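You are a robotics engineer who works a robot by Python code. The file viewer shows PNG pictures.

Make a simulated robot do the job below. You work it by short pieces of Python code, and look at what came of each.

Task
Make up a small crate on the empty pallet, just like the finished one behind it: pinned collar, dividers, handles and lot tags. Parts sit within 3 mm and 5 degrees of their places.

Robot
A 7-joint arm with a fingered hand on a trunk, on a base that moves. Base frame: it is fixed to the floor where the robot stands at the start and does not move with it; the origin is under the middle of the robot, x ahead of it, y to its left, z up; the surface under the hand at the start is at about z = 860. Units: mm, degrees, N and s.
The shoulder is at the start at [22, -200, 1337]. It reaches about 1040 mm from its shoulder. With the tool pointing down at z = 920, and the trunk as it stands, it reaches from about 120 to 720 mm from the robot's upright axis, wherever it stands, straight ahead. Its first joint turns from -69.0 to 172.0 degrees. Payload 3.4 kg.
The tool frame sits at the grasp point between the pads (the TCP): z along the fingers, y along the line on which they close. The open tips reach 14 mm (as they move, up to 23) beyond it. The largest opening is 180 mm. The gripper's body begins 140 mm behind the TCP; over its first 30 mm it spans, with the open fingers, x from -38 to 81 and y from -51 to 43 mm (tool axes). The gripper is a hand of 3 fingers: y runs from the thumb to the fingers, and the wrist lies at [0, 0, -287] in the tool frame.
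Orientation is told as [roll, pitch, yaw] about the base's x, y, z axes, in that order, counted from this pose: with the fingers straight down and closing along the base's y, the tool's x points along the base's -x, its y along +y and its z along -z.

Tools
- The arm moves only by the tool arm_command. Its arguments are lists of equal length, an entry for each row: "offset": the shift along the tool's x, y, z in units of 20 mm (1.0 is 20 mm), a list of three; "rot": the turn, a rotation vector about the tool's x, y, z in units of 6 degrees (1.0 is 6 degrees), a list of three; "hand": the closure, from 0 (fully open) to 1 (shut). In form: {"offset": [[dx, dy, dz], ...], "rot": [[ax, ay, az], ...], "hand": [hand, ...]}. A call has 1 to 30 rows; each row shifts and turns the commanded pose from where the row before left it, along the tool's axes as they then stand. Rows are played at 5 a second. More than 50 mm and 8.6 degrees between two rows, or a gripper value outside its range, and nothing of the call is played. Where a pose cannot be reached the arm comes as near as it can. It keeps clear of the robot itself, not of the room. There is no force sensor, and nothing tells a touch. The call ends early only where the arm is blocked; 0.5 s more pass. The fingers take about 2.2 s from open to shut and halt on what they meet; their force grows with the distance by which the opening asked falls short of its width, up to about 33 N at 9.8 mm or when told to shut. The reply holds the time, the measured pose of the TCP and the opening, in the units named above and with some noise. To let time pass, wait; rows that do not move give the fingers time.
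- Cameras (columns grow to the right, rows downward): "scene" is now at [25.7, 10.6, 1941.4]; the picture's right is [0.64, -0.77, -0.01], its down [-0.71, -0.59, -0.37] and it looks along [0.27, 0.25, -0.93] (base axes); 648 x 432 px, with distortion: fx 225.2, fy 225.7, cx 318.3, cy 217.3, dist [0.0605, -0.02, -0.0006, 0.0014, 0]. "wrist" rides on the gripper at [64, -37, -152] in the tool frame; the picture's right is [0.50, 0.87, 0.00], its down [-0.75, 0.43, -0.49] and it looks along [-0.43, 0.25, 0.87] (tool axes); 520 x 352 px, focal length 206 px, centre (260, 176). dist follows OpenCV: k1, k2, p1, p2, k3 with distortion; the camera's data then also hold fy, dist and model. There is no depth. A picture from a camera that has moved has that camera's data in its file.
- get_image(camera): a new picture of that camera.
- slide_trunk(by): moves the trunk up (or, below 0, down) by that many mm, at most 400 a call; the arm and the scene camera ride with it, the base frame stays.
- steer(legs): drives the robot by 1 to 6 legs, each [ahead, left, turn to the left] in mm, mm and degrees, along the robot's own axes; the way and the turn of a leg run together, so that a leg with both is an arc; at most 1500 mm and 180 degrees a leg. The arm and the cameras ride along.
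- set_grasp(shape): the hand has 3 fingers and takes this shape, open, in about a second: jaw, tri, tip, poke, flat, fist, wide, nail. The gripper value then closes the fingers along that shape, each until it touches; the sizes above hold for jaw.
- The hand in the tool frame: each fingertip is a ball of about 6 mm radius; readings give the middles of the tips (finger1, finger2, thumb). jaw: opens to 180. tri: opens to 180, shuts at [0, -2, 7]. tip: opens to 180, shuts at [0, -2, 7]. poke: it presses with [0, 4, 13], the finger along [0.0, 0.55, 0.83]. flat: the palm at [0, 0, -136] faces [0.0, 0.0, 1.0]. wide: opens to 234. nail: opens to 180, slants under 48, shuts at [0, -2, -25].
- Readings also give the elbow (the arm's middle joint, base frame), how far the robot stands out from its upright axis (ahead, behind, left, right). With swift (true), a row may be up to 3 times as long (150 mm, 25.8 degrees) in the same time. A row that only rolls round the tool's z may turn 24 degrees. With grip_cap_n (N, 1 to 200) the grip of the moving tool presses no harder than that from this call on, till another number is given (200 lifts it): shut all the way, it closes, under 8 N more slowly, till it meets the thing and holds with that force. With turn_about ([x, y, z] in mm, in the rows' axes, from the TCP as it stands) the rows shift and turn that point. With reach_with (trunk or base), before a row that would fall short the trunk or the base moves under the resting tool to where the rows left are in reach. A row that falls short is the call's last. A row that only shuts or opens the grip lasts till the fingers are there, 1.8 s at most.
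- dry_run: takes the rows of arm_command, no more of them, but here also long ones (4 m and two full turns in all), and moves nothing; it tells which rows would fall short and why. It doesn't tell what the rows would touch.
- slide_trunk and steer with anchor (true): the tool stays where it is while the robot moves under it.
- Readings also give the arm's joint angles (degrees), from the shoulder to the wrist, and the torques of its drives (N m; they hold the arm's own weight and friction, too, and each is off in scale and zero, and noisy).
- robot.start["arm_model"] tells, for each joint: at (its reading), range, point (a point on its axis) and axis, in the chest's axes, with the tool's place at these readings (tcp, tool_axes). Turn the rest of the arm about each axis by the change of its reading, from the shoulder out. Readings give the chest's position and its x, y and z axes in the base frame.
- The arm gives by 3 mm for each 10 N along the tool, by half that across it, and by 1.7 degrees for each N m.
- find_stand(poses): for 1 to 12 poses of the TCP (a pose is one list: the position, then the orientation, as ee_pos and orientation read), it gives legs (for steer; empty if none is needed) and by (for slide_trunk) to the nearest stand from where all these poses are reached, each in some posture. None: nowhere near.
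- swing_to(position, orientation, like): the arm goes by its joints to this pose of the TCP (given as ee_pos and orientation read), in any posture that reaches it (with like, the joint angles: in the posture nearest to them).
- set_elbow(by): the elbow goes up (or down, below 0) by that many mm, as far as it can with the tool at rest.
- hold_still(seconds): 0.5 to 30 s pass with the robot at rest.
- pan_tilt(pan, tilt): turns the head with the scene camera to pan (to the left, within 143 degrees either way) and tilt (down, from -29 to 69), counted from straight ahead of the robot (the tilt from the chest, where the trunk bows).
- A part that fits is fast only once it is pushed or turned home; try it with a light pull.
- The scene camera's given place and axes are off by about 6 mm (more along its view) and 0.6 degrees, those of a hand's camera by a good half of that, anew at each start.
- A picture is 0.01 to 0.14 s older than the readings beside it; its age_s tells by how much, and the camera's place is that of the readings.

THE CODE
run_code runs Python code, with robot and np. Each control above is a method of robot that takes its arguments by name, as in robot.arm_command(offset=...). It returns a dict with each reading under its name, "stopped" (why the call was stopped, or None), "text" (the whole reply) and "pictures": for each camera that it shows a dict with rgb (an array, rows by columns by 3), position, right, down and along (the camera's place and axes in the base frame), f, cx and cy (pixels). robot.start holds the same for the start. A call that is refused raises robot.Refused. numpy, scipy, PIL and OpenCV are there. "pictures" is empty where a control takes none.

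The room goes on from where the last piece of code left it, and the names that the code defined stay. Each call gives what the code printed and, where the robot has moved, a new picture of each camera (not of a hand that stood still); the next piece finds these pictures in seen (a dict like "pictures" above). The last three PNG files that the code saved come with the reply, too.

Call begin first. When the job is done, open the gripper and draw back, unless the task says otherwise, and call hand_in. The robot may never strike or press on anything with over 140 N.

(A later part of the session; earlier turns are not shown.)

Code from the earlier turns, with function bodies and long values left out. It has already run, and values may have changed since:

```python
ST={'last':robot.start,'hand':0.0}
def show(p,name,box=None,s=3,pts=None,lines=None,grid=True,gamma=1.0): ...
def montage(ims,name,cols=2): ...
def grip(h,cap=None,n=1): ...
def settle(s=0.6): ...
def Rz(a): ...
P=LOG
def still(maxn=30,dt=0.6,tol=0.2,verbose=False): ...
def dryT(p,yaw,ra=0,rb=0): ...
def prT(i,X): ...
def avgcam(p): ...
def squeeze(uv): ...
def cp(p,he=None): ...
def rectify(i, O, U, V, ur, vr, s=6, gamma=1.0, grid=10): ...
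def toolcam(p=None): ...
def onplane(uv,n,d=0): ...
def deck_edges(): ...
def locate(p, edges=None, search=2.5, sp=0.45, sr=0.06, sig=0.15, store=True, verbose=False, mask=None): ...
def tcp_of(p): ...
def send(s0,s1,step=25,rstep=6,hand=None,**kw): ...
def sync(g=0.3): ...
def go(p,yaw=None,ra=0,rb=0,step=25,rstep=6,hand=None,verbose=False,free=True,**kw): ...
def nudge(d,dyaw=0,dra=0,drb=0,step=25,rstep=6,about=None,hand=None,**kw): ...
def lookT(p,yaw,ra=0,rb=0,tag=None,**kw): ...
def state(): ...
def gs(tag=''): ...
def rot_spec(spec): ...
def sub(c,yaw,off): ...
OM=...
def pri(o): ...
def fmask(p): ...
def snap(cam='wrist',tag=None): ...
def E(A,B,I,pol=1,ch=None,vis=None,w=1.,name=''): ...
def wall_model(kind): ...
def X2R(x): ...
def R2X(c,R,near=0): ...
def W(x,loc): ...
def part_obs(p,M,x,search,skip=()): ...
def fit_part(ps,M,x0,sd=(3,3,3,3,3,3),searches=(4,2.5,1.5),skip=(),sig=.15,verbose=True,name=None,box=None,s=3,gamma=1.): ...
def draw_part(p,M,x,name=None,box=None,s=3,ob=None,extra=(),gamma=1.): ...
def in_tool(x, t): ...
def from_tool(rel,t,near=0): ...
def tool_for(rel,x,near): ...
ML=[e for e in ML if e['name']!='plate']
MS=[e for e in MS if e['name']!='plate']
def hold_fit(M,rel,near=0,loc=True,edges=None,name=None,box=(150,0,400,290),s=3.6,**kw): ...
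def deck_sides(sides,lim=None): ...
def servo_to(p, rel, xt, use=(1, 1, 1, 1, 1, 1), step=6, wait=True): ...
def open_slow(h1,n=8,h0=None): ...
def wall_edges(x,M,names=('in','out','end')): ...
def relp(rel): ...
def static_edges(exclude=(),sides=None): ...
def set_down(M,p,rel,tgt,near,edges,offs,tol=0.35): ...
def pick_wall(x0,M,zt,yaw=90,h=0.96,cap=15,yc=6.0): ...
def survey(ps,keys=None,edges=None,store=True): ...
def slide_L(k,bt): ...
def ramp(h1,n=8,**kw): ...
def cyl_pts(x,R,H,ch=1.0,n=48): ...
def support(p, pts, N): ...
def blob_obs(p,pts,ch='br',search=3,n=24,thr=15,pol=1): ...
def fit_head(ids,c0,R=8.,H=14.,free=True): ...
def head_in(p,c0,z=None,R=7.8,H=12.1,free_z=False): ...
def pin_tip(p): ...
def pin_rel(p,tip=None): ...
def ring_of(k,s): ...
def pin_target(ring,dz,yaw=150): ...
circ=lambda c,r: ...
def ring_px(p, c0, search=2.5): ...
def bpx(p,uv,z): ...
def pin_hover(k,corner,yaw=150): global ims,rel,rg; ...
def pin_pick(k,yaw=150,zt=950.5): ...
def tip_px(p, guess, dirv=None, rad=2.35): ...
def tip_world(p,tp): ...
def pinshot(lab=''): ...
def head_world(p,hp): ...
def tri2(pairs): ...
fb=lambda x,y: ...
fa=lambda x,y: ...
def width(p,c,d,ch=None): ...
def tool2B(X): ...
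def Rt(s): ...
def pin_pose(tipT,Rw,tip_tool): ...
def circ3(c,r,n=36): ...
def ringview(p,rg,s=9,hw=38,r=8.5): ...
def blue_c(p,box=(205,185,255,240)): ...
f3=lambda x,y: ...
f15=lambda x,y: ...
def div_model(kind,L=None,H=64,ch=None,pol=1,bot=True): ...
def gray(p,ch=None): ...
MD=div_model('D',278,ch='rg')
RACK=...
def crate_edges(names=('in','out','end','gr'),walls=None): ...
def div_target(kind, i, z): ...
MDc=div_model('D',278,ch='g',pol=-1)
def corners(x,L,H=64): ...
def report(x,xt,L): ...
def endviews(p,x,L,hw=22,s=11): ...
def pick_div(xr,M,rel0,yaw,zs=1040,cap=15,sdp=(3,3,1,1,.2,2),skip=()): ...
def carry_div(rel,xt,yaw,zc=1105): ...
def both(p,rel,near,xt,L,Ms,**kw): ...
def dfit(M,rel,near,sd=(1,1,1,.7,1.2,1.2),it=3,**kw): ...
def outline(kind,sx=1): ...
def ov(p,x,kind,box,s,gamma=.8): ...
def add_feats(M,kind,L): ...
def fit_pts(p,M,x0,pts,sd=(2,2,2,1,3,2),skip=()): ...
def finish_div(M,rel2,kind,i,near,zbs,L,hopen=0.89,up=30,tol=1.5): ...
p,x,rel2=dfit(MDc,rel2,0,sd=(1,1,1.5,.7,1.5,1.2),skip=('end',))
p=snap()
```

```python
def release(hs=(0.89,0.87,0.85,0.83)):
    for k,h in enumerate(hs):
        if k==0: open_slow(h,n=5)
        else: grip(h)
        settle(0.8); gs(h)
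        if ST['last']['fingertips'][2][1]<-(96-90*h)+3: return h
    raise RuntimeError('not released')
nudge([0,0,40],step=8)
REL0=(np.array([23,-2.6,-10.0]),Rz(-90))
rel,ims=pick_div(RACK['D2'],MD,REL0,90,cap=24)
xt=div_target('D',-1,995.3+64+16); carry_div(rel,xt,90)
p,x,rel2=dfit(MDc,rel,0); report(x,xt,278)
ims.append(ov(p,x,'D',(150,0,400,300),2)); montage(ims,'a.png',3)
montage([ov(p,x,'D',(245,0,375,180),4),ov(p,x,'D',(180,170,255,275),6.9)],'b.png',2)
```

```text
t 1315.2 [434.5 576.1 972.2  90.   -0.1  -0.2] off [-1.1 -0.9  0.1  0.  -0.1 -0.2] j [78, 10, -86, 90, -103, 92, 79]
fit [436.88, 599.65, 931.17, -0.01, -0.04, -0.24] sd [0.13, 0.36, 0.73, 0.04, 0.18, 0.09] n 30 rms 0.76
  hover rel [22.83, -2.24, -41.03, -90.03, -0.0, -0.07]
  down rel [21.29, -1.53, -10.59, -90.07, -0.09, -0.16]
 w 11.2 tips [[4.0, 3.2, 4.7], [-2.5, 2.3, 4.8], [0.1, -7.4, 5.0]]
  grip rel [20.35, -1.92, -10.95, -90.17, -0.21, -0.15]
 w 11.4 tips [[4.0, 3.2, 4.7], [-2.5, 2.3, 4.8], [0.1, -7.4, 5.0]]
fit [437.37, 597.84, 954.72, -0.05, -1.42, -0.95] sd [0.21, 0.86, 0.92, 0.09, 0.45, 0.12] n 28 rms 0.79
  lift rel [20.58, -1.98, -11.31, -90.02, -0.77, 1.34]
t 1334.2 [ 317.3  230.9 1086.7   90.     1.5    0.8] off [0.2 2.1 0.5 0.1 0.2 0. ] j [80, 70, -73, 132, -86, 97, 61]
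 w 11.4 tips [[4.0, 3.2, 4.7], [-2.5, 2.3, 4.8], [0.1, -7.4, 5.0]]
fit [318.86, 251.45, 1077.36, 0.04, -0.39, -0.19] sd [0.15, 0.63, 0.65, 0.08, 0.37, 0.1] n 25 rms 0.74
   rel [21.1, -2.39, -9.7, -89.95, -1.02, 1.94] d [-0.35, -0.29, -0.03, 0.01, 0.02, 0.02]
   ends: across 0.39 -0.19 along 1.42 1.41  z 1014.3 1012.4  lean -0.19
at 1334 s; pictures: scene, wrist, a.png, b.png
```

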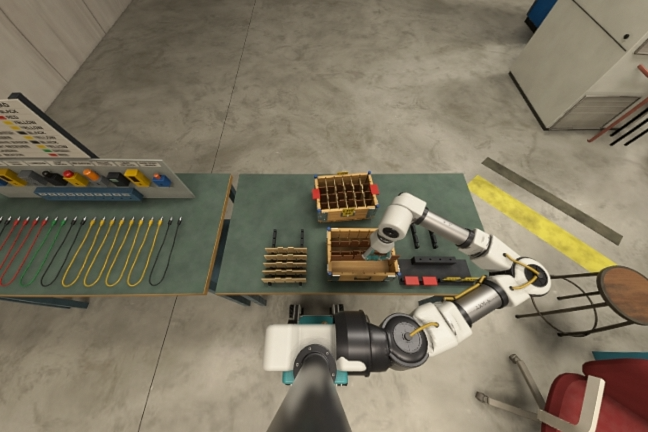

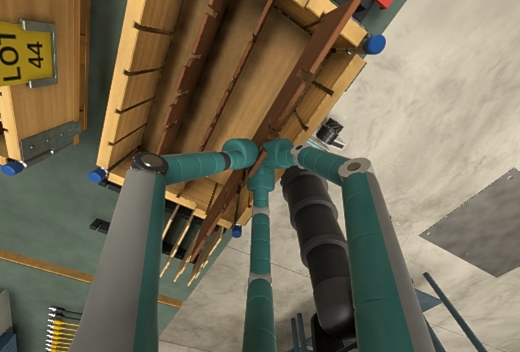

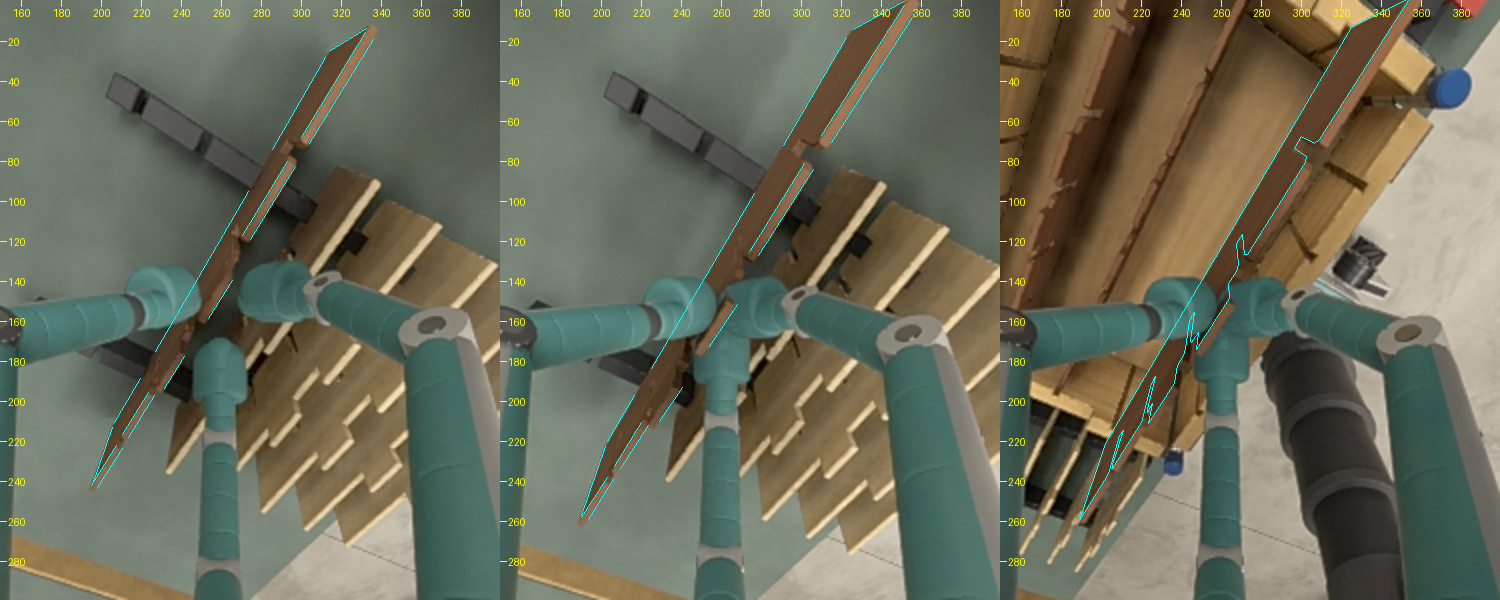

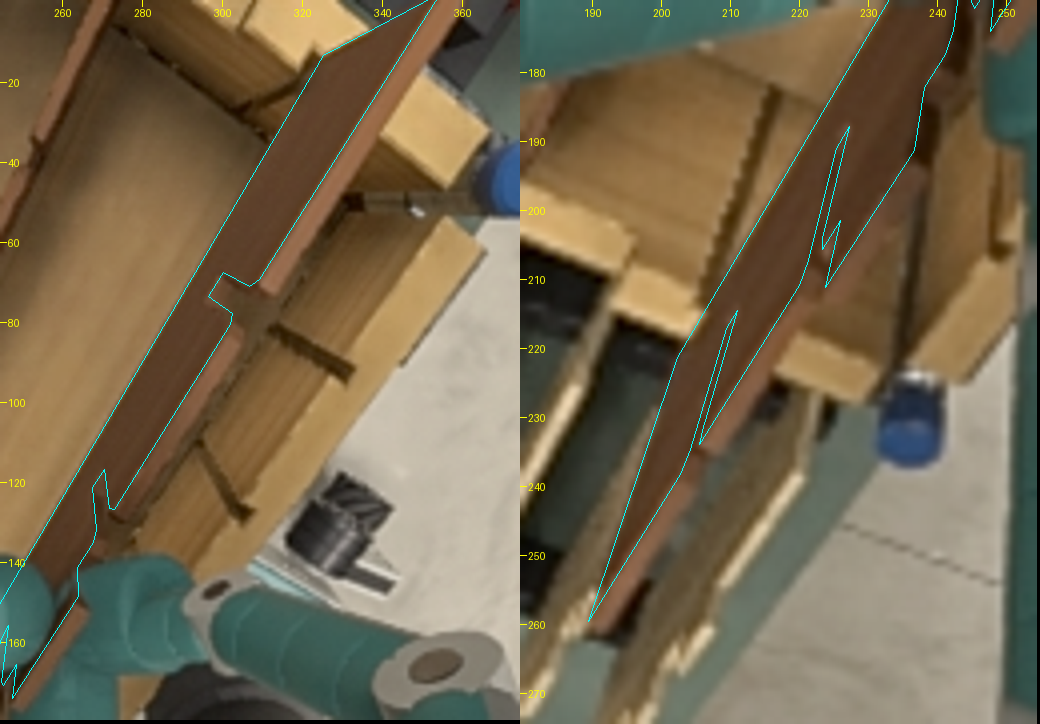

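```python
def feed(M,p,rel2,kind,i,near,zbs,L,sd=(1,.6,.6,.7,1.2,1.2),skipfrom=985):
    for zb in zbs:
        xt=div_target(kind,i,zb+64); d=servo_to(p,rel2,xt,use=(.9,.9,1,0.7,0.7,0.7),step=3 if zb>960 else 5); print('zb',zb,'d',d)
        p,x,rel2=dfit(M,rel2,near,sd=sd if zb>skipfrom else (.4,.4,.6,.5,.7,.7),it=2,skip=() if zb>skipfrom else ('end',)); e=report(x,xt,L); print('   tq',ST['last']['joint torques'])
        c=corners(x,L)
        if abs(c[0,2]-c[1,2])>6 or abs(x[2]-xt[2])>3 or np.abs(e[:,0]).max()>2 or np.abs(e[:,1]).max()>2.5: print('CHECK'); return False,p,x,rel2
    return True,p,x,rel2
ok,p,x,rel2=feed(MDc,p,rel2,'D',-1,0,(999,990,978,945,914.5),278)
if ok:
    release(); nudge([0,0,30],step=8); still(dt=.5); p=snap(); locate(p,crate_edges(('in','out','gr')),search=2.0); x=div_target('D',-1,975.4)
ov(p,x,'D',(150,0,400,300),4).save('a.png')
```

```text
zb 999 d [  0.1  -1.7 -14.5  -0.1   0.3   0.1]
fit [318.9, 250.49, 1062.84, 0.07, -0.69, -0.22] sd [0.12, 0.45, 0.49, 0.06, 0.3, 0.1] n 26 rms 1.02
   rel [21.42, -2.45, -9.66, -89.92, -1.02, 2.23] d [-0.16, -0.04, 0.24, 0.01, -0.02, -0.04]
   ends: across 0.52 -0.17 along 0.12 0.10  z 1000.5 997.2  lean -0.22
   tq [18.22, 2.4, 6.06, 1.42, 0.72, 0.0, 0.06]
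zb 990 d [ 0.  -0.9 -9.1 -0.1  0.5  0.2]
fit [318.3, 248.28, 1054.36, -0.12, -0.19, -0.3] sd [0.12, 0.43, 0.49, 0.06, 0.29, 0.09] n 24 rms 0.73
   rel [21.55, -2.58, -9.45, -90.1, -1.1, 2.34] d [-0.05, -0.57, 0.8, 0.01, 0.0, 0.03]
   ends: across -0.44 -0.25 along -1.53 -1.53  z 990.8 989.9  lean -0.30
   tq [17.8, 2.69, 6.02, 2.14, 0.69, -0.03, 0.04]
zb 978 d [  0.7   1.2 -12.4   0.    0.1   0.2]
fit [319.19, 249.68, 1041.87, -0.37, 0.23, 0.18] sd [0.15, 0.4, 0.56, 0.11, 0.51, 0.1] n 19 rms 0.77
   rel [21.55, -2.45, -9.41, -89.98, -1.13, 1.99] d [-0.21, -0.1, -0.0, 0.0, 0.01, -0.05]
   ends: across -0.69 0.71 along 0.34 0.33  z 977.3 978.4  lean 0.18
   tq [17.86, 3.26, 6.42, 1.97, 0.71, 0.01, 0.08]
zb 945 d [ -0.1  -0.  -32.8   0.2  -0.2  -0.1]
fit [319.17, 250.9, 1008.61, -0.08, -0.8, -0.21] sd [0.14, 0.4, 0.56, 0.12, 0.52, 0.1] n 22 rms 0.80
   rel [21.55, -2.59, -9.41, -90.16, -1.07, 2.97] d [-0.03, -0.12, -0.09, 0.02, -0.03, -0.06]
   ends: across 0.42 0.44 along 0.42 0.39  z 946.5 942.7  lean -0.21
   tq [17.53, 4.15, 6.04, 2.58, 0.81, -0.02, 0.05]
zb 914.5 d [ -0.1  -1.3 -30.4   0.    0.6   0.1]
fit [319.49, 249.46, 979.67, -0.01, -0.37, -0.23] sd [0.15, 0.4, 0.56, 0.11, 0.54, 0.09] n 20 rms 0.87
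   rel [21.56, -2.44, -9.08, -90.14, -1.12, 3.16] d [0.16, -0.19, -0.24, 0.03, 0.01, 0.05]
   ends: across 0.93 0.60 along -0.56 -0.56  z 916.6 914.8  lean -0.23
   tq [16.23, 4.78, 5.83, 3.0, 0.36, 0.17, 0.01]
0.89 w 19.3 tips [[6.7, 5.8, 5.0], [-6.8, 5.6, 4.7], [0.1, -10.0, 4.4]]
0.87 w 23.4 tips [[15.9, 9.1, 6.9], [-15.2, 8.9, 6.6], [-0.2, -16.7, 6.6]]
at 1356 s; pictures: scene, wrist, a.png
```

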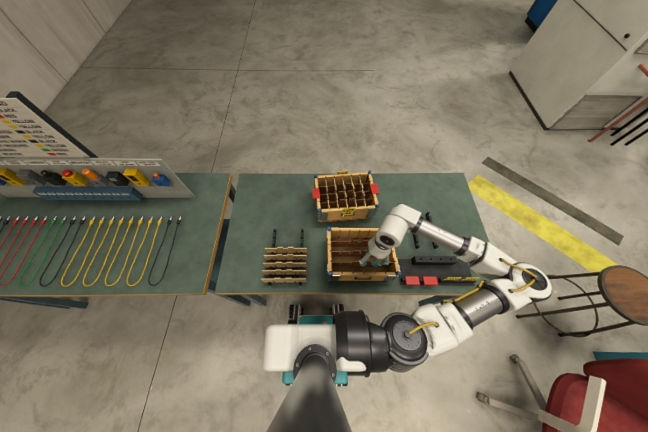

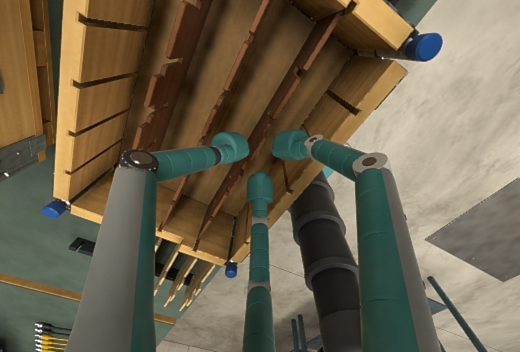

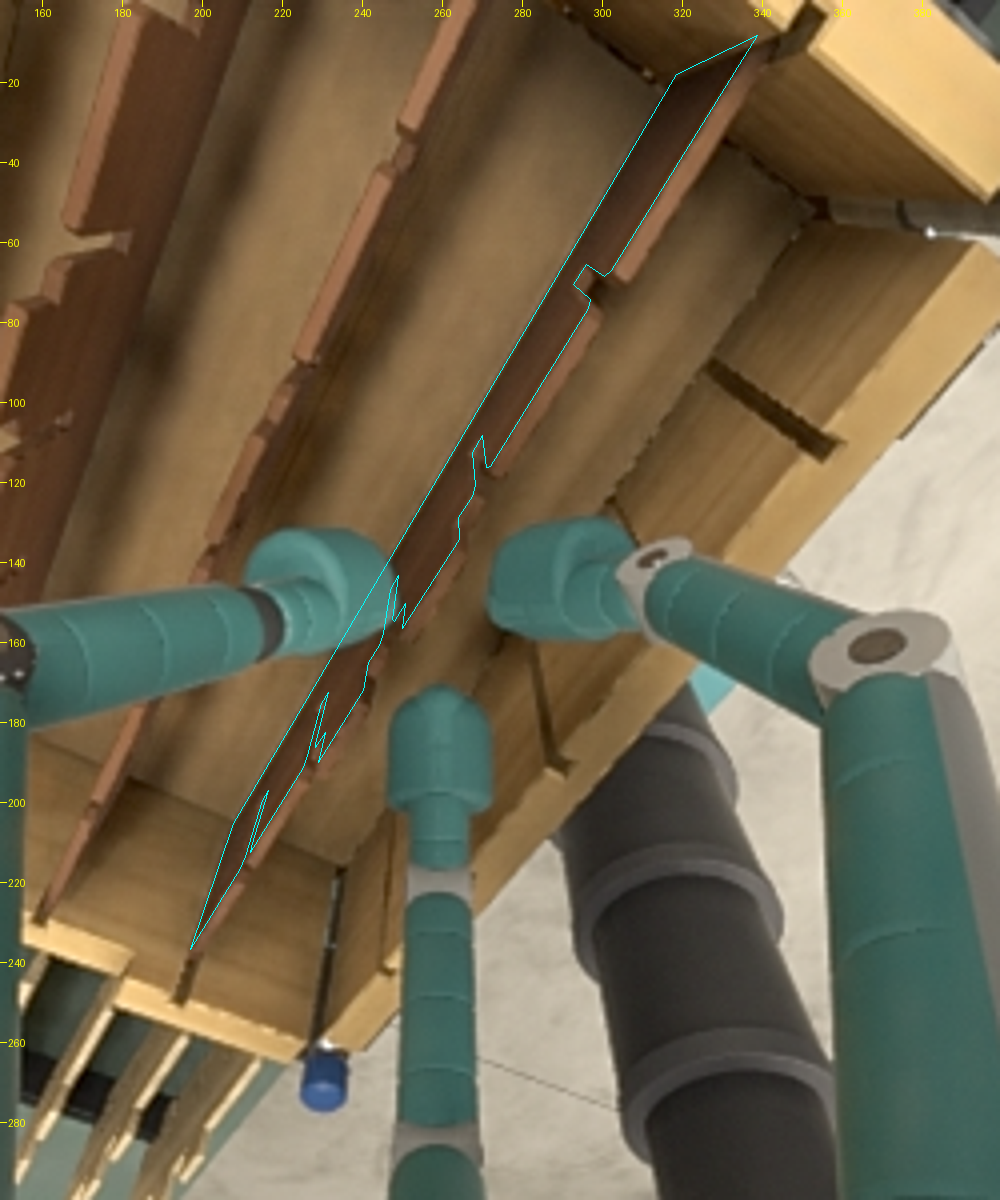

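```python
go([340,240,1075],120,0,0)
V2=[]
V2.append(lookT([375,250,1075],150,0,-15,hand=0))
V2.append(lookT([450,250,1065],150,0,10,hand=0))
V2.append(lookT([400,250,1045],150,0,-8,hand=0))
for v in V2: locate(v,crate_edges(('in','out','gr')),search=2.0); print(v['d'].round(2))
ims=[]
for v in V2[1:]:
    ims.append(show(v,None,box=(100,30,420,260),s=3.3,gamma=.8,lines=[prT(v,W(div_target('D',i,975.4),outline('D'))) for i in (1,0,-1)]))
montage(ims,'a.png',1)
rectify(V2[0]['id'],np.array([368,250,975.4]),np.array([0,-1,0.]),np.array([1,0,0.]),(-155,155),(-115,115),s=5,gamma=.8).save('b.png')
```

```text
366 None t 1361.2 [ 374.6  249.3 1074.6  149.9   -0.1  -15.2] j [87, 67, -78, 136, -99, 92, 8]
367 None t 1364.3 [ 450.6  250.6 1065.7  150.1    0.2    9.9] j [85, 52, -81, 100, -85, 102, -12]
368 None t 1366.3 [ 398.   249.8 1045.6  150.3   -0.    -8.1] j [83, 63, -79, 126, -98, 92, 2]
[-0.3 -0.3  0.5  0.1  0.  -0.1]
[-0.1 -0.3 -0.2 -0.1  0.  -0.1]
[-0.4 -0.   0.1  0.1  0.  -0.1]
at 1366 s; pictures: scene, wrist, a.png, b.png
```

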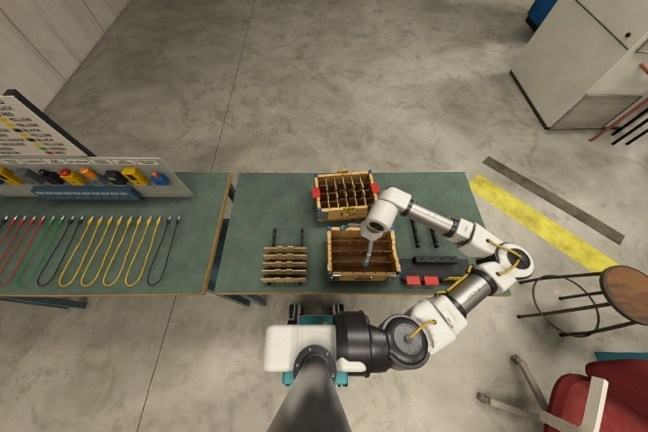

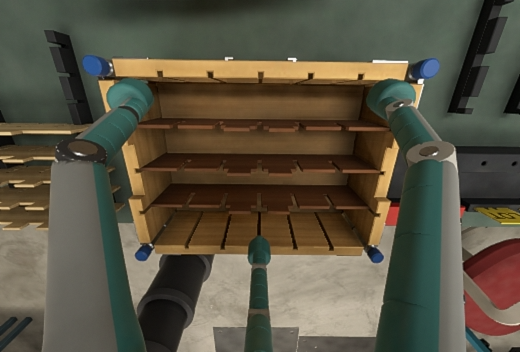

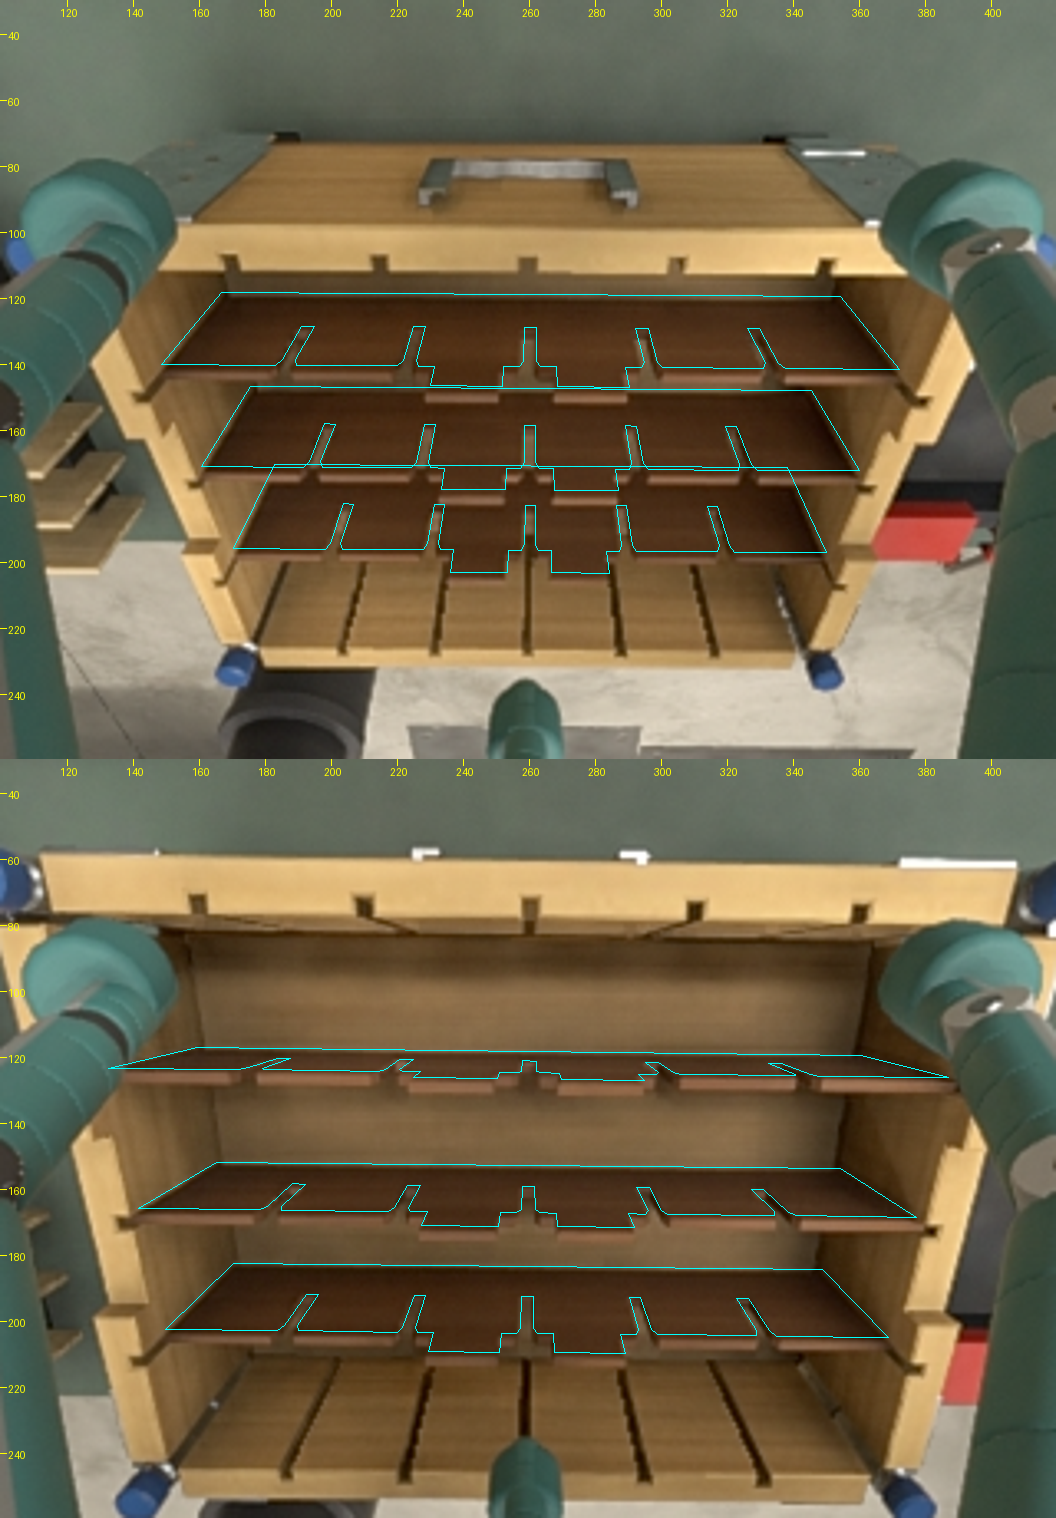

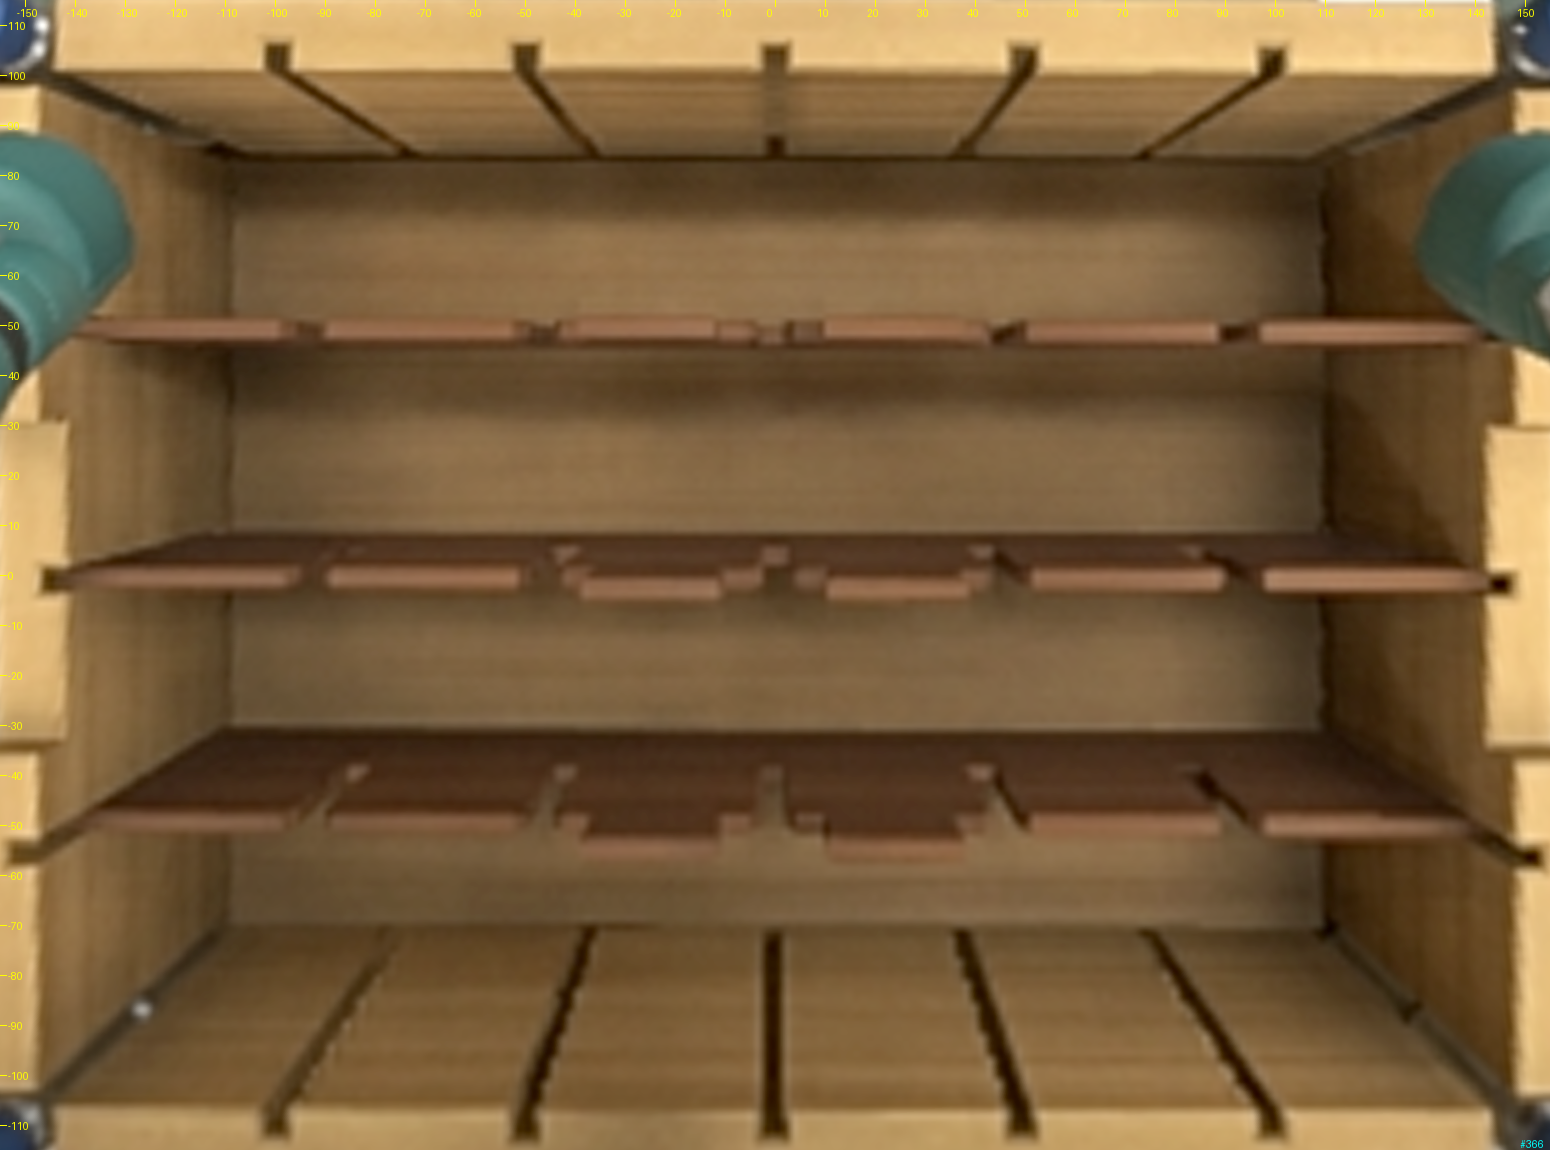

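```python
MDt=[e for e in div_model('D',278,ch='RG',pol=1) if e['name']=='near']
for i in (1,0,-1):
    x=fit_part(V2,MDt,div_target('D',i,978),sd=(2,.1,5,1,2,.5))
go([420,270,1110],150,0,-10)
print(OM)
VM=[]
print(dryT([640,305,1110],150,0,-25))
VM.append(lookT([640,305,1110],150,0,-25,hand=0))
VM.append(lookT([690,305,1085],150,0,-8,hand=0))
montage([show(v,None,s=2.2,gamma=.8) for v in VM],'a.png',1)
```

```text
fit [416.72, 249.75, 980.28, -0.15, 0.17, 0.0] sd [0.08, 0.1, 0.27, 0.05, 0.16, 0.5] n 24 rms 0.47
fit [367.83, 249.68, 979.98, -0.08, 0.21, -0.0] sd [0.13, 0.1, 0.3, 0.08, 0.18, 0.5] n 24 rms 0.48
fit [319.27, 249.61, 979.32, -0.12, 0.12, -0.0] sd [0.21, 0.1, 0.35, 0.13, 0.21, 0.5] n 24 rms 0.55
{'Ln': [array([583.5, 296.4, 995.1,   5. ,  14.2, 265.4]), [('a+', -130, -97), ('a+', -87, -51), ('a+', -41, -5), ('a+', 5, 41), ('a+', 51, 87), ('a+', 97, 130), ('a-', -98, -40), ('a-', 40, 98), ('b+', -3, 5), ('b-', -3, 5)], 1], 'Lf': [array([788.7, 314.2, 995.1, 185. ,  14.1, 265.4]), [('a+', -130, -97), ('a+', -87, -51), ('a+', -41, -5), ('a+', 5, 41), ('a+', 51, 87), ('a+', 97, 130), ('a-', -98, -40), ('a-', 40, 98), ('b+', -3, 5), ('b-', -3, 5)], 1], 'Sl': [array([673.7, 447.5, 995.1, -85. ,  14.1, 185.5]), [('a+', -90, -54), ('a+', 54, 90), ('a-', -58, -37), ('a-', 37, 58), ('b+', -4, 5), ('b-', -4, 5)], 1], 'Sr': [array([698.6, 162.2, 995.1,  95. ,  14.1, 185.5]), [('a+', -90, -54), ('a+', 54, 90), ('a-', -58, -37), ('a-', 37, 58), ('b+', -4, 5), ('b-', -4, 5)], 1]}
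every row is in reach
369 None t 1372.4 [ 640.4  307.  1110.8  150.1    0.1  -24.8] j [87, 44, -77, 96, -111, 85, -9]
370 None t 1375.1 [ 689.9  304.4 1086.9  150.1    0.    -8.1] j [88, 31, -78, 65, -102, 92, -27]
at 1375 s; pictures: scene, wrist, a.png
```

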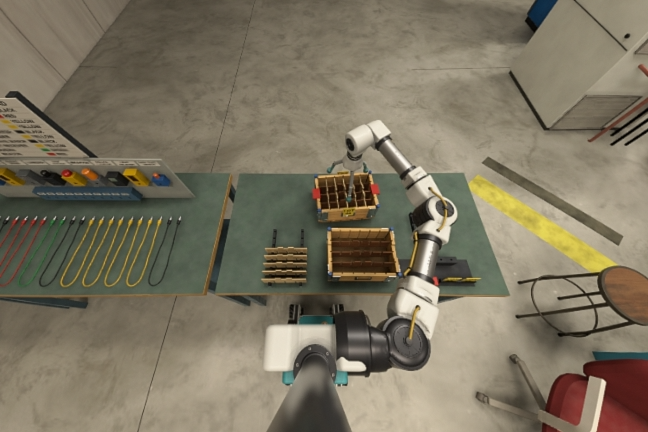

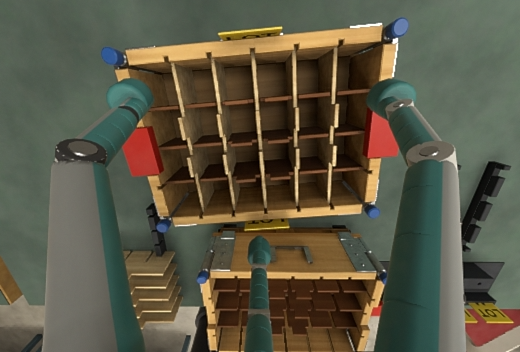

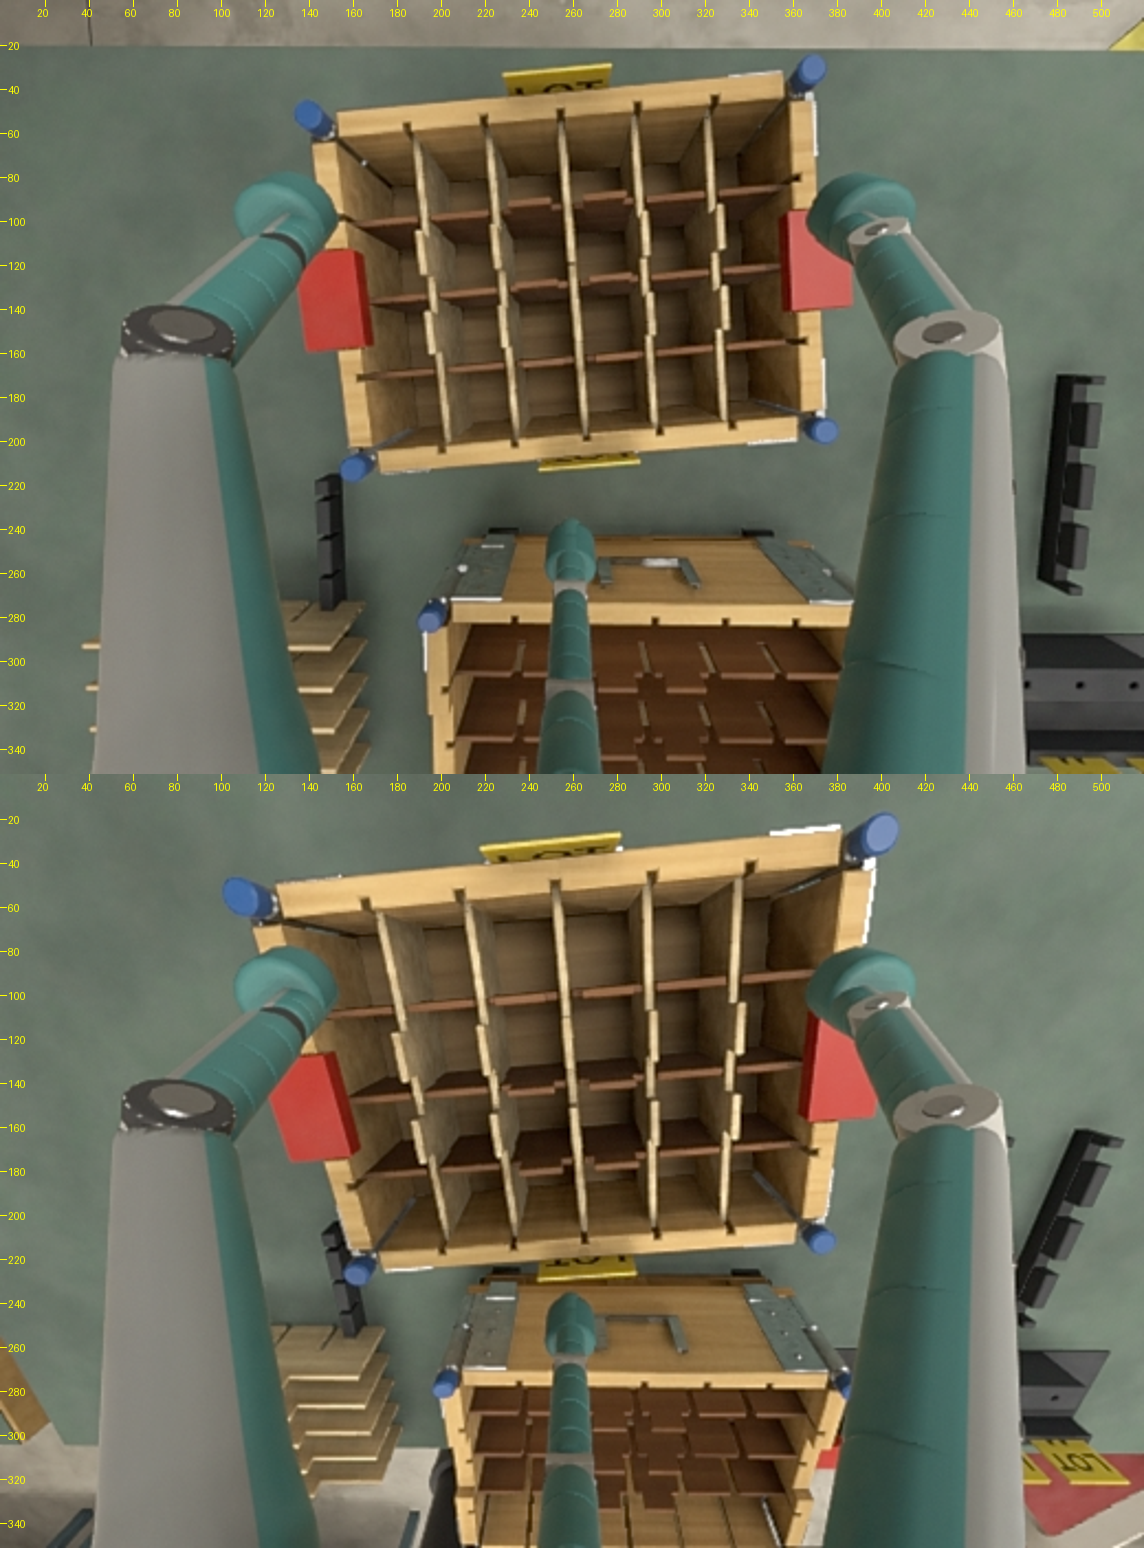

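```python
MC=np.array([686.1,305.1,995.1,5.0,0,0])
MW={k:np.r_[OM[k][0][:4],0,0] for k in OM}
def model_edges():
    Es=[]
    for k,xw in MW.items(): Es+=wall_edges(xw,ML if k[0]=='L' else MS,('in','out','gr'))
    return Es
for v in VM: print(locate(v,model_edges(),search=2.0).round(2))
for i in (1,0,-1):
    c=W(MC,[[49*i,0,-16]])[0]
    x=fit_part(VM,MDt,np.r_[c,5,0,0],sd=(2,.1,5,1,2,.5))
def mloc(X): return ((np.array(X)-MC[:3])@X2R(MC)).round(1)
fA=lambda x,y:(x/2.2-.5,y/2.2-.5); fB=lambda x,y:(x/2.2-.5,(y-774)/2.2-.5)
for nm,a_,b_ in [('hL out near',(307,352),(290,1161)),('hL in near',(373,346),(359,1157)),('hL in far',(361,250),(335,1053)),('hR in near',(785,310),(801,1121)),('hR out near',(853,305),(876,1116)),
                 ('tag far L',(503,75),(481,849)),('tag far R',(611,66),(620,834)),('tag near L',(539,469),(538,1279)),('tag near R',(640,461),(637,1273))]:
    X,e=tri2([(VM[0],fA(*a_)),(VM[1],fB(*b_))]); print(nm,mloc(X),round(e,2))
```

```text
[ 0.  -0.3 -0.   0.   0.  -0. ]
[-0.6 -0.2 -0.3 -0.   0.  -0. ]
fit [735.14, 309.37, 979.52, 5.05, -0.06, -0.0] sd [1.2, 0.1, 4.0, 0.52, 1.72, 0.5] n 8 rms 0.37
fit [686.23, 305.1, 979.96, 5.06, -0.14, -0.0] sd [0.09, 0.1, 0.51, 0.05, 0.31, 0.5] n 16 rms 0.18
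fit [637.21, 300.83, 979.29, 5.0, -0.0, -0.0] sd [1.39, 0.1, 3.6, 0.61, 1.59, 0.5] n 8 rms 0.26
hL out near [-29.9 170.9  -1.9] 0.41
hL in near [-29.7 127.7   0.9] 0.28
hL in far [ 29.9 129.5  -5. ] 0.75
hR in near [ -28.7 -128.6    0.5] 0.22
hR out near [ -29.  -170.4    0.8] 0.3
tag far L [111.5  29.9  19.1] 0.17
tag far R [112.4 -30.1  17.2] 0.13
tag near L [-111.2   29.8   18.4] 0.04
tag near R [-111.   -30.4   19.2] 0.14
at 1375 s; pictures: none, as the robot has not moved
```

```python
def light_model(L,chs='rb',pol=1):
    M=div_model('L',L,ch=chs,pol=pol)
    for e in M:
        if e['name'] in ('far','efar'): e['ch']='b'; e['pol']=1
        if e['name'] in ('bot','end'): e['thr']=4
    return M
for L in (197,198,199,200,201):
    x=fit_part([P[312],P[314],P[317],P[318]],light_model(L),[258,600.3,932,0,0,0],sd=(3,3,2,1,1,2))
LL=198
MLt=light_model(LL)
for k,a in enumerate((402,366,330,294,258)):
    RACK['L%d'%k]=fit_part([P[312],P[314],P[317]],MLt,[a,600.3,932,0,0,0],sd=(3,3,1,1,.2,2),skip=('bot',))
ov(P[318],x,'L',(150,100,370,180),7).save('a.png')
```

```text
fit [258.05, 599.64, 931.1, -0.07, -0.21, 0.43] sd [0.05, 0.15, 0.11, 0.04, 0.1, 0.06] n 79 rms 1.45
fit [258.04, 600.33, 931.12, -0.06, -0.2, 0.44] sd [0.05, 0.15, 0.11, 0.03, 0.1, 0.06] n 79 rms 1.32
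fit [258.02, 600.55, 931.16, -0.05, -0.16, 0.44] sd [0.05, 0.11, 0.11, 0.03, 0.09, 0.06] n 78 rms 1.13
fit [258.07, 600.59, 931.05, -0.06, -0.2, 0.43] sd [0.04, 0.11, 0.11, 0.03, 0.09, 0.06] n 79 rms 1.19
fit [258.09, 600.23, 931.01, -0.06, -0.24, 0.42] sd [0.05, 0.14, 0.11, 0.03, 0.09, 0.06] n 79 rms 1.34
fit [401.17, 599.9, 932.33, -0.03, 0.07, 0.83] sd [0.07, 0.23, 0.16, 0.05, 0.12, 0.39] n 40 rms 1.61
fit [365.24, 600.17, 932.32, -0.05, 0.04, -0.13] sd [0.05, 0.17, 0.15, 0.04, 0.11, 0.17] n 48 rms 1.51
fit [329.32, 599.97, 932.38, -0.09, -0.03, -0.32] sd [0.06, 0.15, 0.15, 0.05, 0.12, 0.19] n 48 rms 1.53
fit [293.63, 600.37, 932.47, -0.07, -0.03, -0.42] sd [0.06, 0.17, 0.16, 0.05, 0.11, 0.23] n 48 rms 1.57
fit [258.02, 600.61, 930.92, -0.03, -0.27, 0.43] sd [0.05, 0.18, 0.18, 0.04, 0.12, 0.18] n 45 rms 1.40
at 1375 s; pictures: a.png
```

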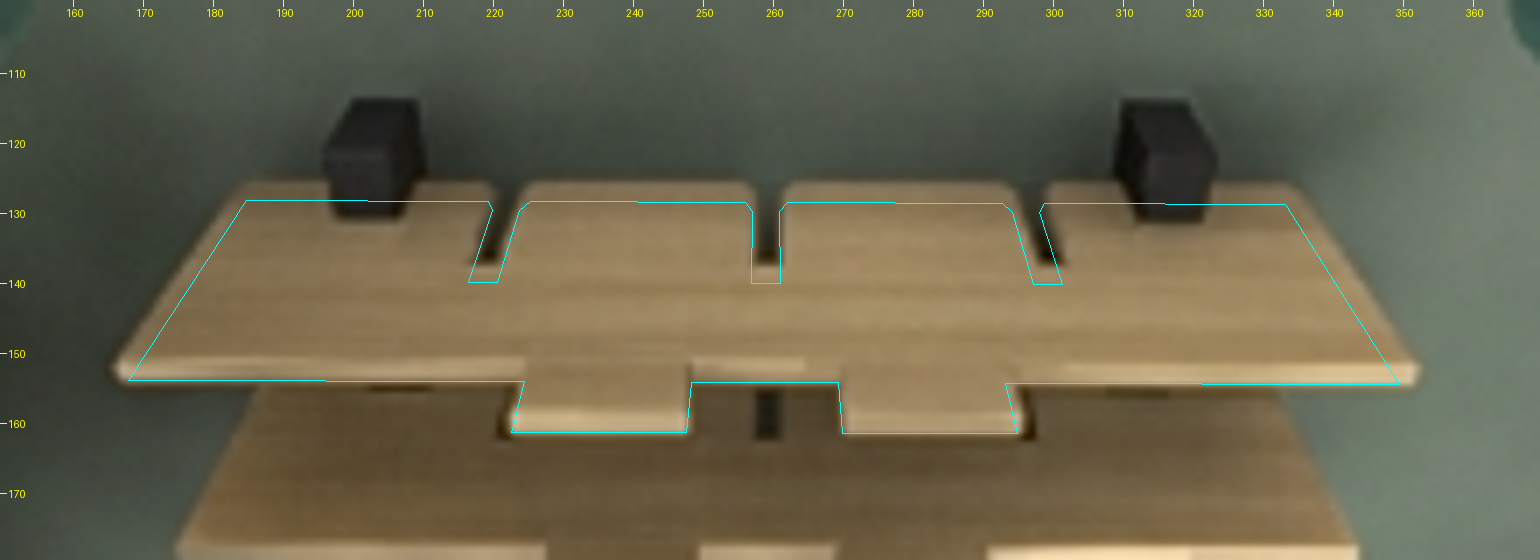

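```python
LL=198.6; MLt=light_model(LL)
for k,a in enumerate((401.6,365.6,329.6,293.7,258)): RACK['L%d'%k]=np.array([a,600.2,932,0,0,0.])
go([520,330,1110],150,0,0)
RELL=(np.array([24,-2.4,-10.5]),Rz(-90))
go([430,520,1090],100,0,0)
rel,ims=pick_div(RACK['L0'],MLt,RELL,90,cap=24)
xt=div_target('L',-2,995.3+64+16); print(xt); t1=tool_for(rel,xt,180); print(t1)
carry_div(rel,xt,180)
p=snap(); locate(p,crate_edges(('in','out','gr')),search=2.0); x=from_tool(rel,tcp_of(p),90)
ims.append(ov(p,x,'L',(150,0,400,300),2)); montage(ims,'a.png',3)
show(p,'b.png',box=(180,0,380,260),s=5,gamma=.8)
```

```text
t 1390.3 [398.1 576.1 971.4  89.8   0.1   0.3] off [-1.1 -0.1 -1.1 -0.2  0.1  0.3] j [81, 10, -89, 95, -99, 90, 85]
fit [401.3, 598.88, 931.43, -0.14, -0.01, -0.39] sd [0.16, 0.2, 0.81, 0.05, 0.18, 0.11] n 20 rms 0.51
  hover rel [23.03, -2.42, -40.39, -89.89, -0.69, 0.14]
  down rel [23.67, -3.59, -10.86, -89.89, -0.69, 0.11]
 w 12.1 tips [[2.9, 3.1, 4.1], [-4.0, 2.8, 4.0], [-0.5, -8.1, 4.4]]
  grip rel [23.43, -2.3, -10.79, -90.09, -1.44, 0.24]
 w 12.1 tips [[2.9, 3.1, 4.1], [-4.0, 2.8, 4.0], [-0.5, -8.1, 4.4]]
fit [400.31, 599.28, 956.05, -0.21, -1.08, -1.46] sd [0.19, 0.23, 0.85, 0.08, 0.31, 0.11] n 23 rms 0.57
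  lift rel [23.47, -2.25, -11.05, -90.01, -1.69, 1.14]
[ 367.7  158.1 1075.3   90.     0.     0. ]
[ 391.3  156.2 1085.9  180.    -1.7    1.1]
t 1410.9 [ 391.   155.6 1087.1  179.9   -2.     1.1] off [-0.4 -0.6  1.2 -0.1 -0.3 -0. ] j [84, 72, -76, 117, -89, 100, -45]
 w 0.1 tips [[3.8, 3.0, 7.5], [-2.6, 2.8, 7.3], [0.5, -2.3, 4.5]]
at 1411 s; pictures: scene, wrist, a.png, b.png
```

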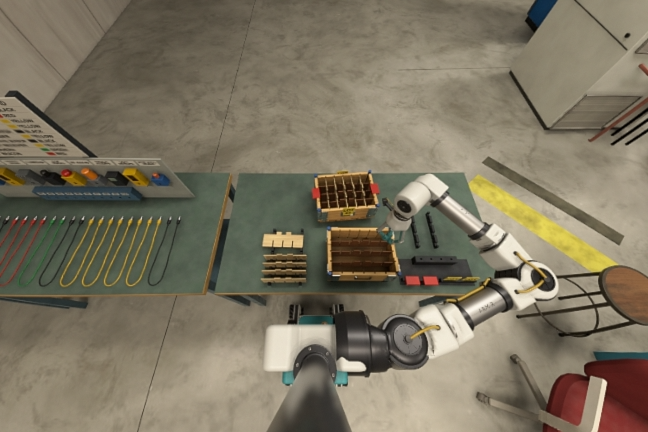

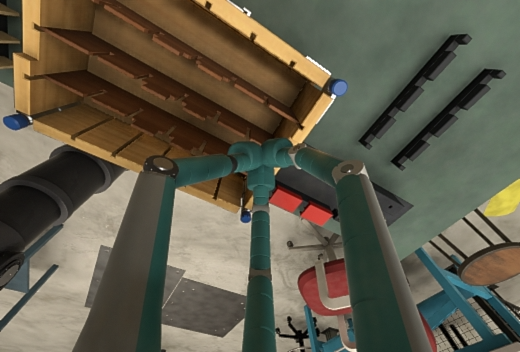

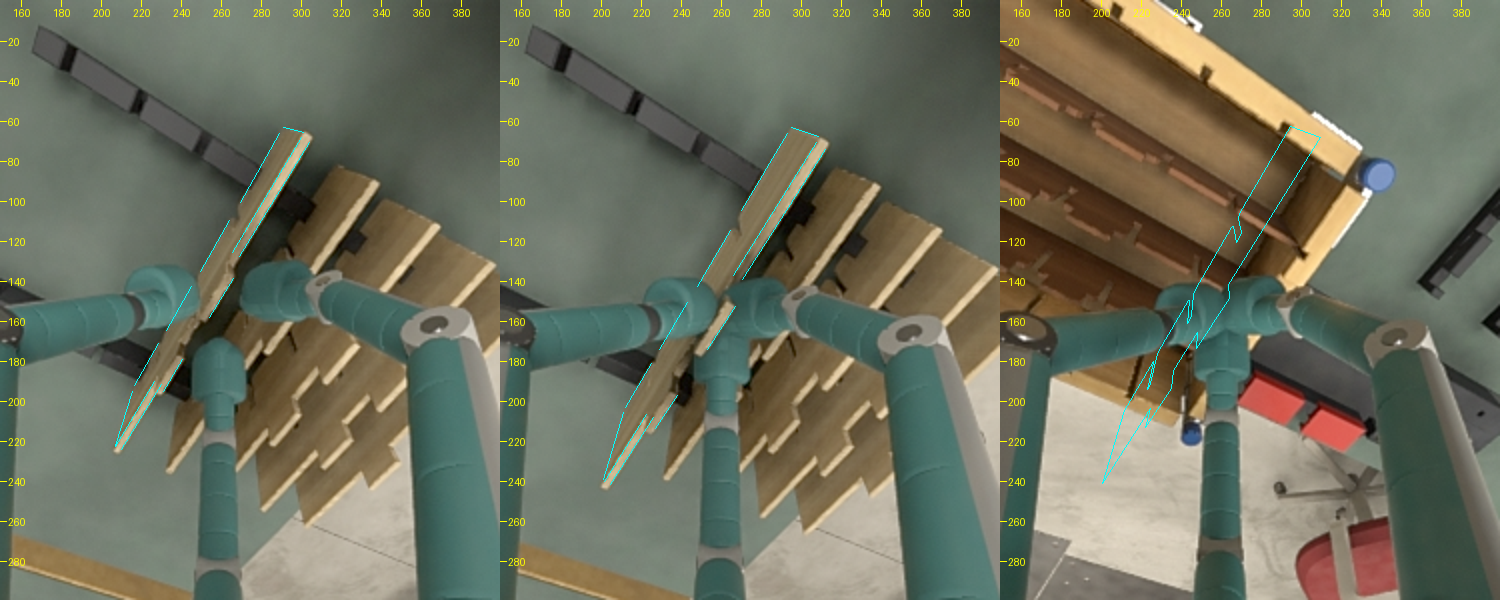

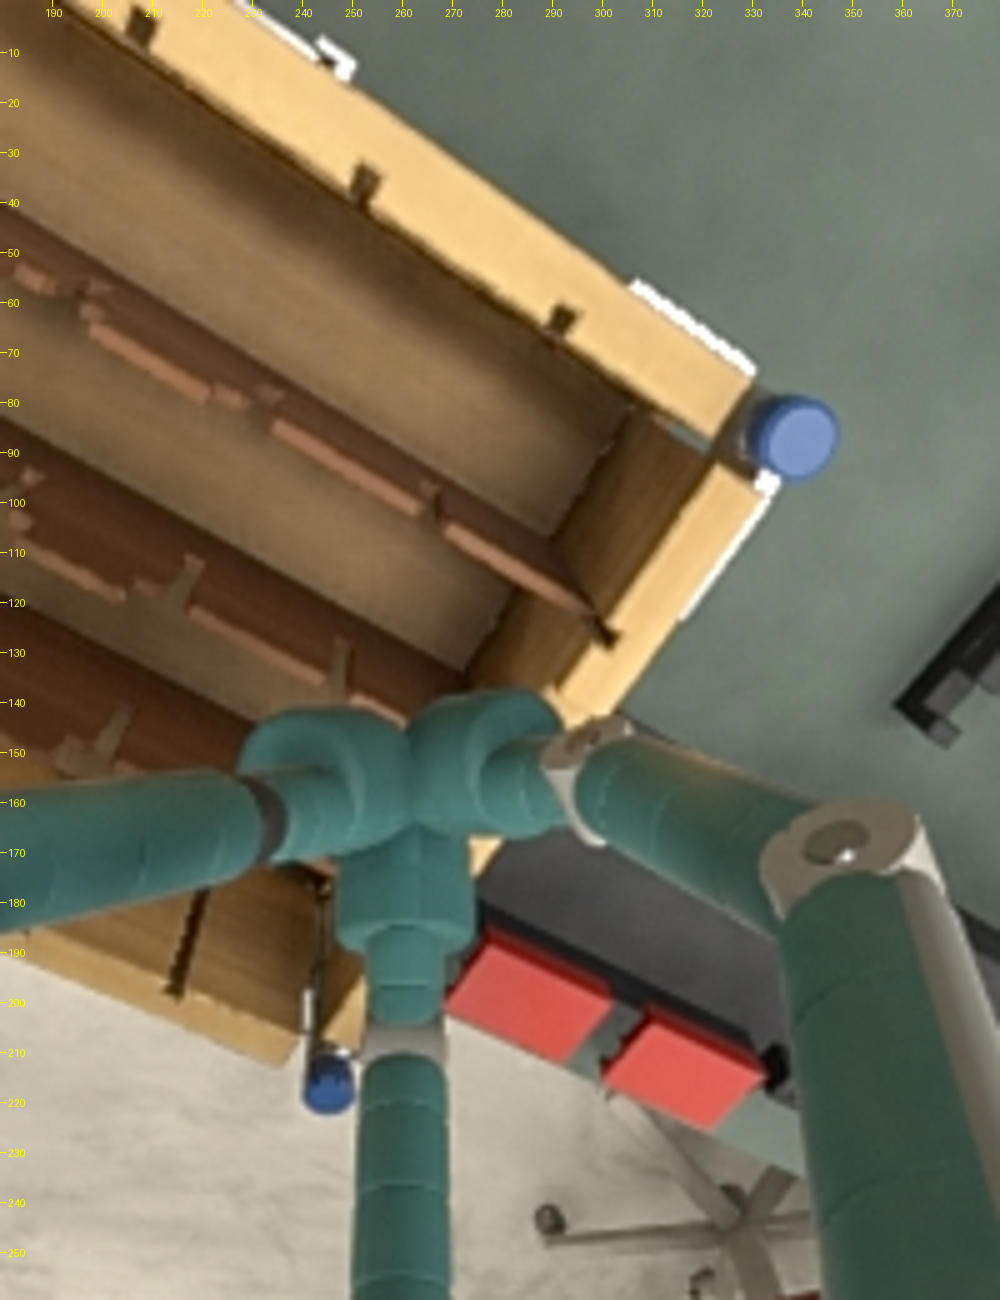

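```python
grip(0.8,cap=15); settle(0.5); gs()
go([420,400,1100],150,0,0,hand=0)
F=[lookT([440,600,1040],150,0,-12,hand=0)]
F.append(lookT([510,600,1010],150,0,12,hand=0))
montage([show(v,None,box=(110,20,410,260),s=3.2,gamma=.8) for v in F],'a.png',1)
```

```text
w 35.8 tips [[21.3, 11.9, 7.3], [-21.1, 11.9, 7.3], [-0.2, -23.8, 7.1]]
376 None t 1420.6 [ 440.6  599.3 1041.2  150.1    0.2  -11.7] j [87, 7, -86, 96, -105, 94, 29]
377 None t 1422.9 [ 509.7  598.9 1009.9  150.     0.3   12. ] j [82, 1, -83, 59, -90, 97, -2]
at 1423 s; pictures: scene, wrist, a.png
```

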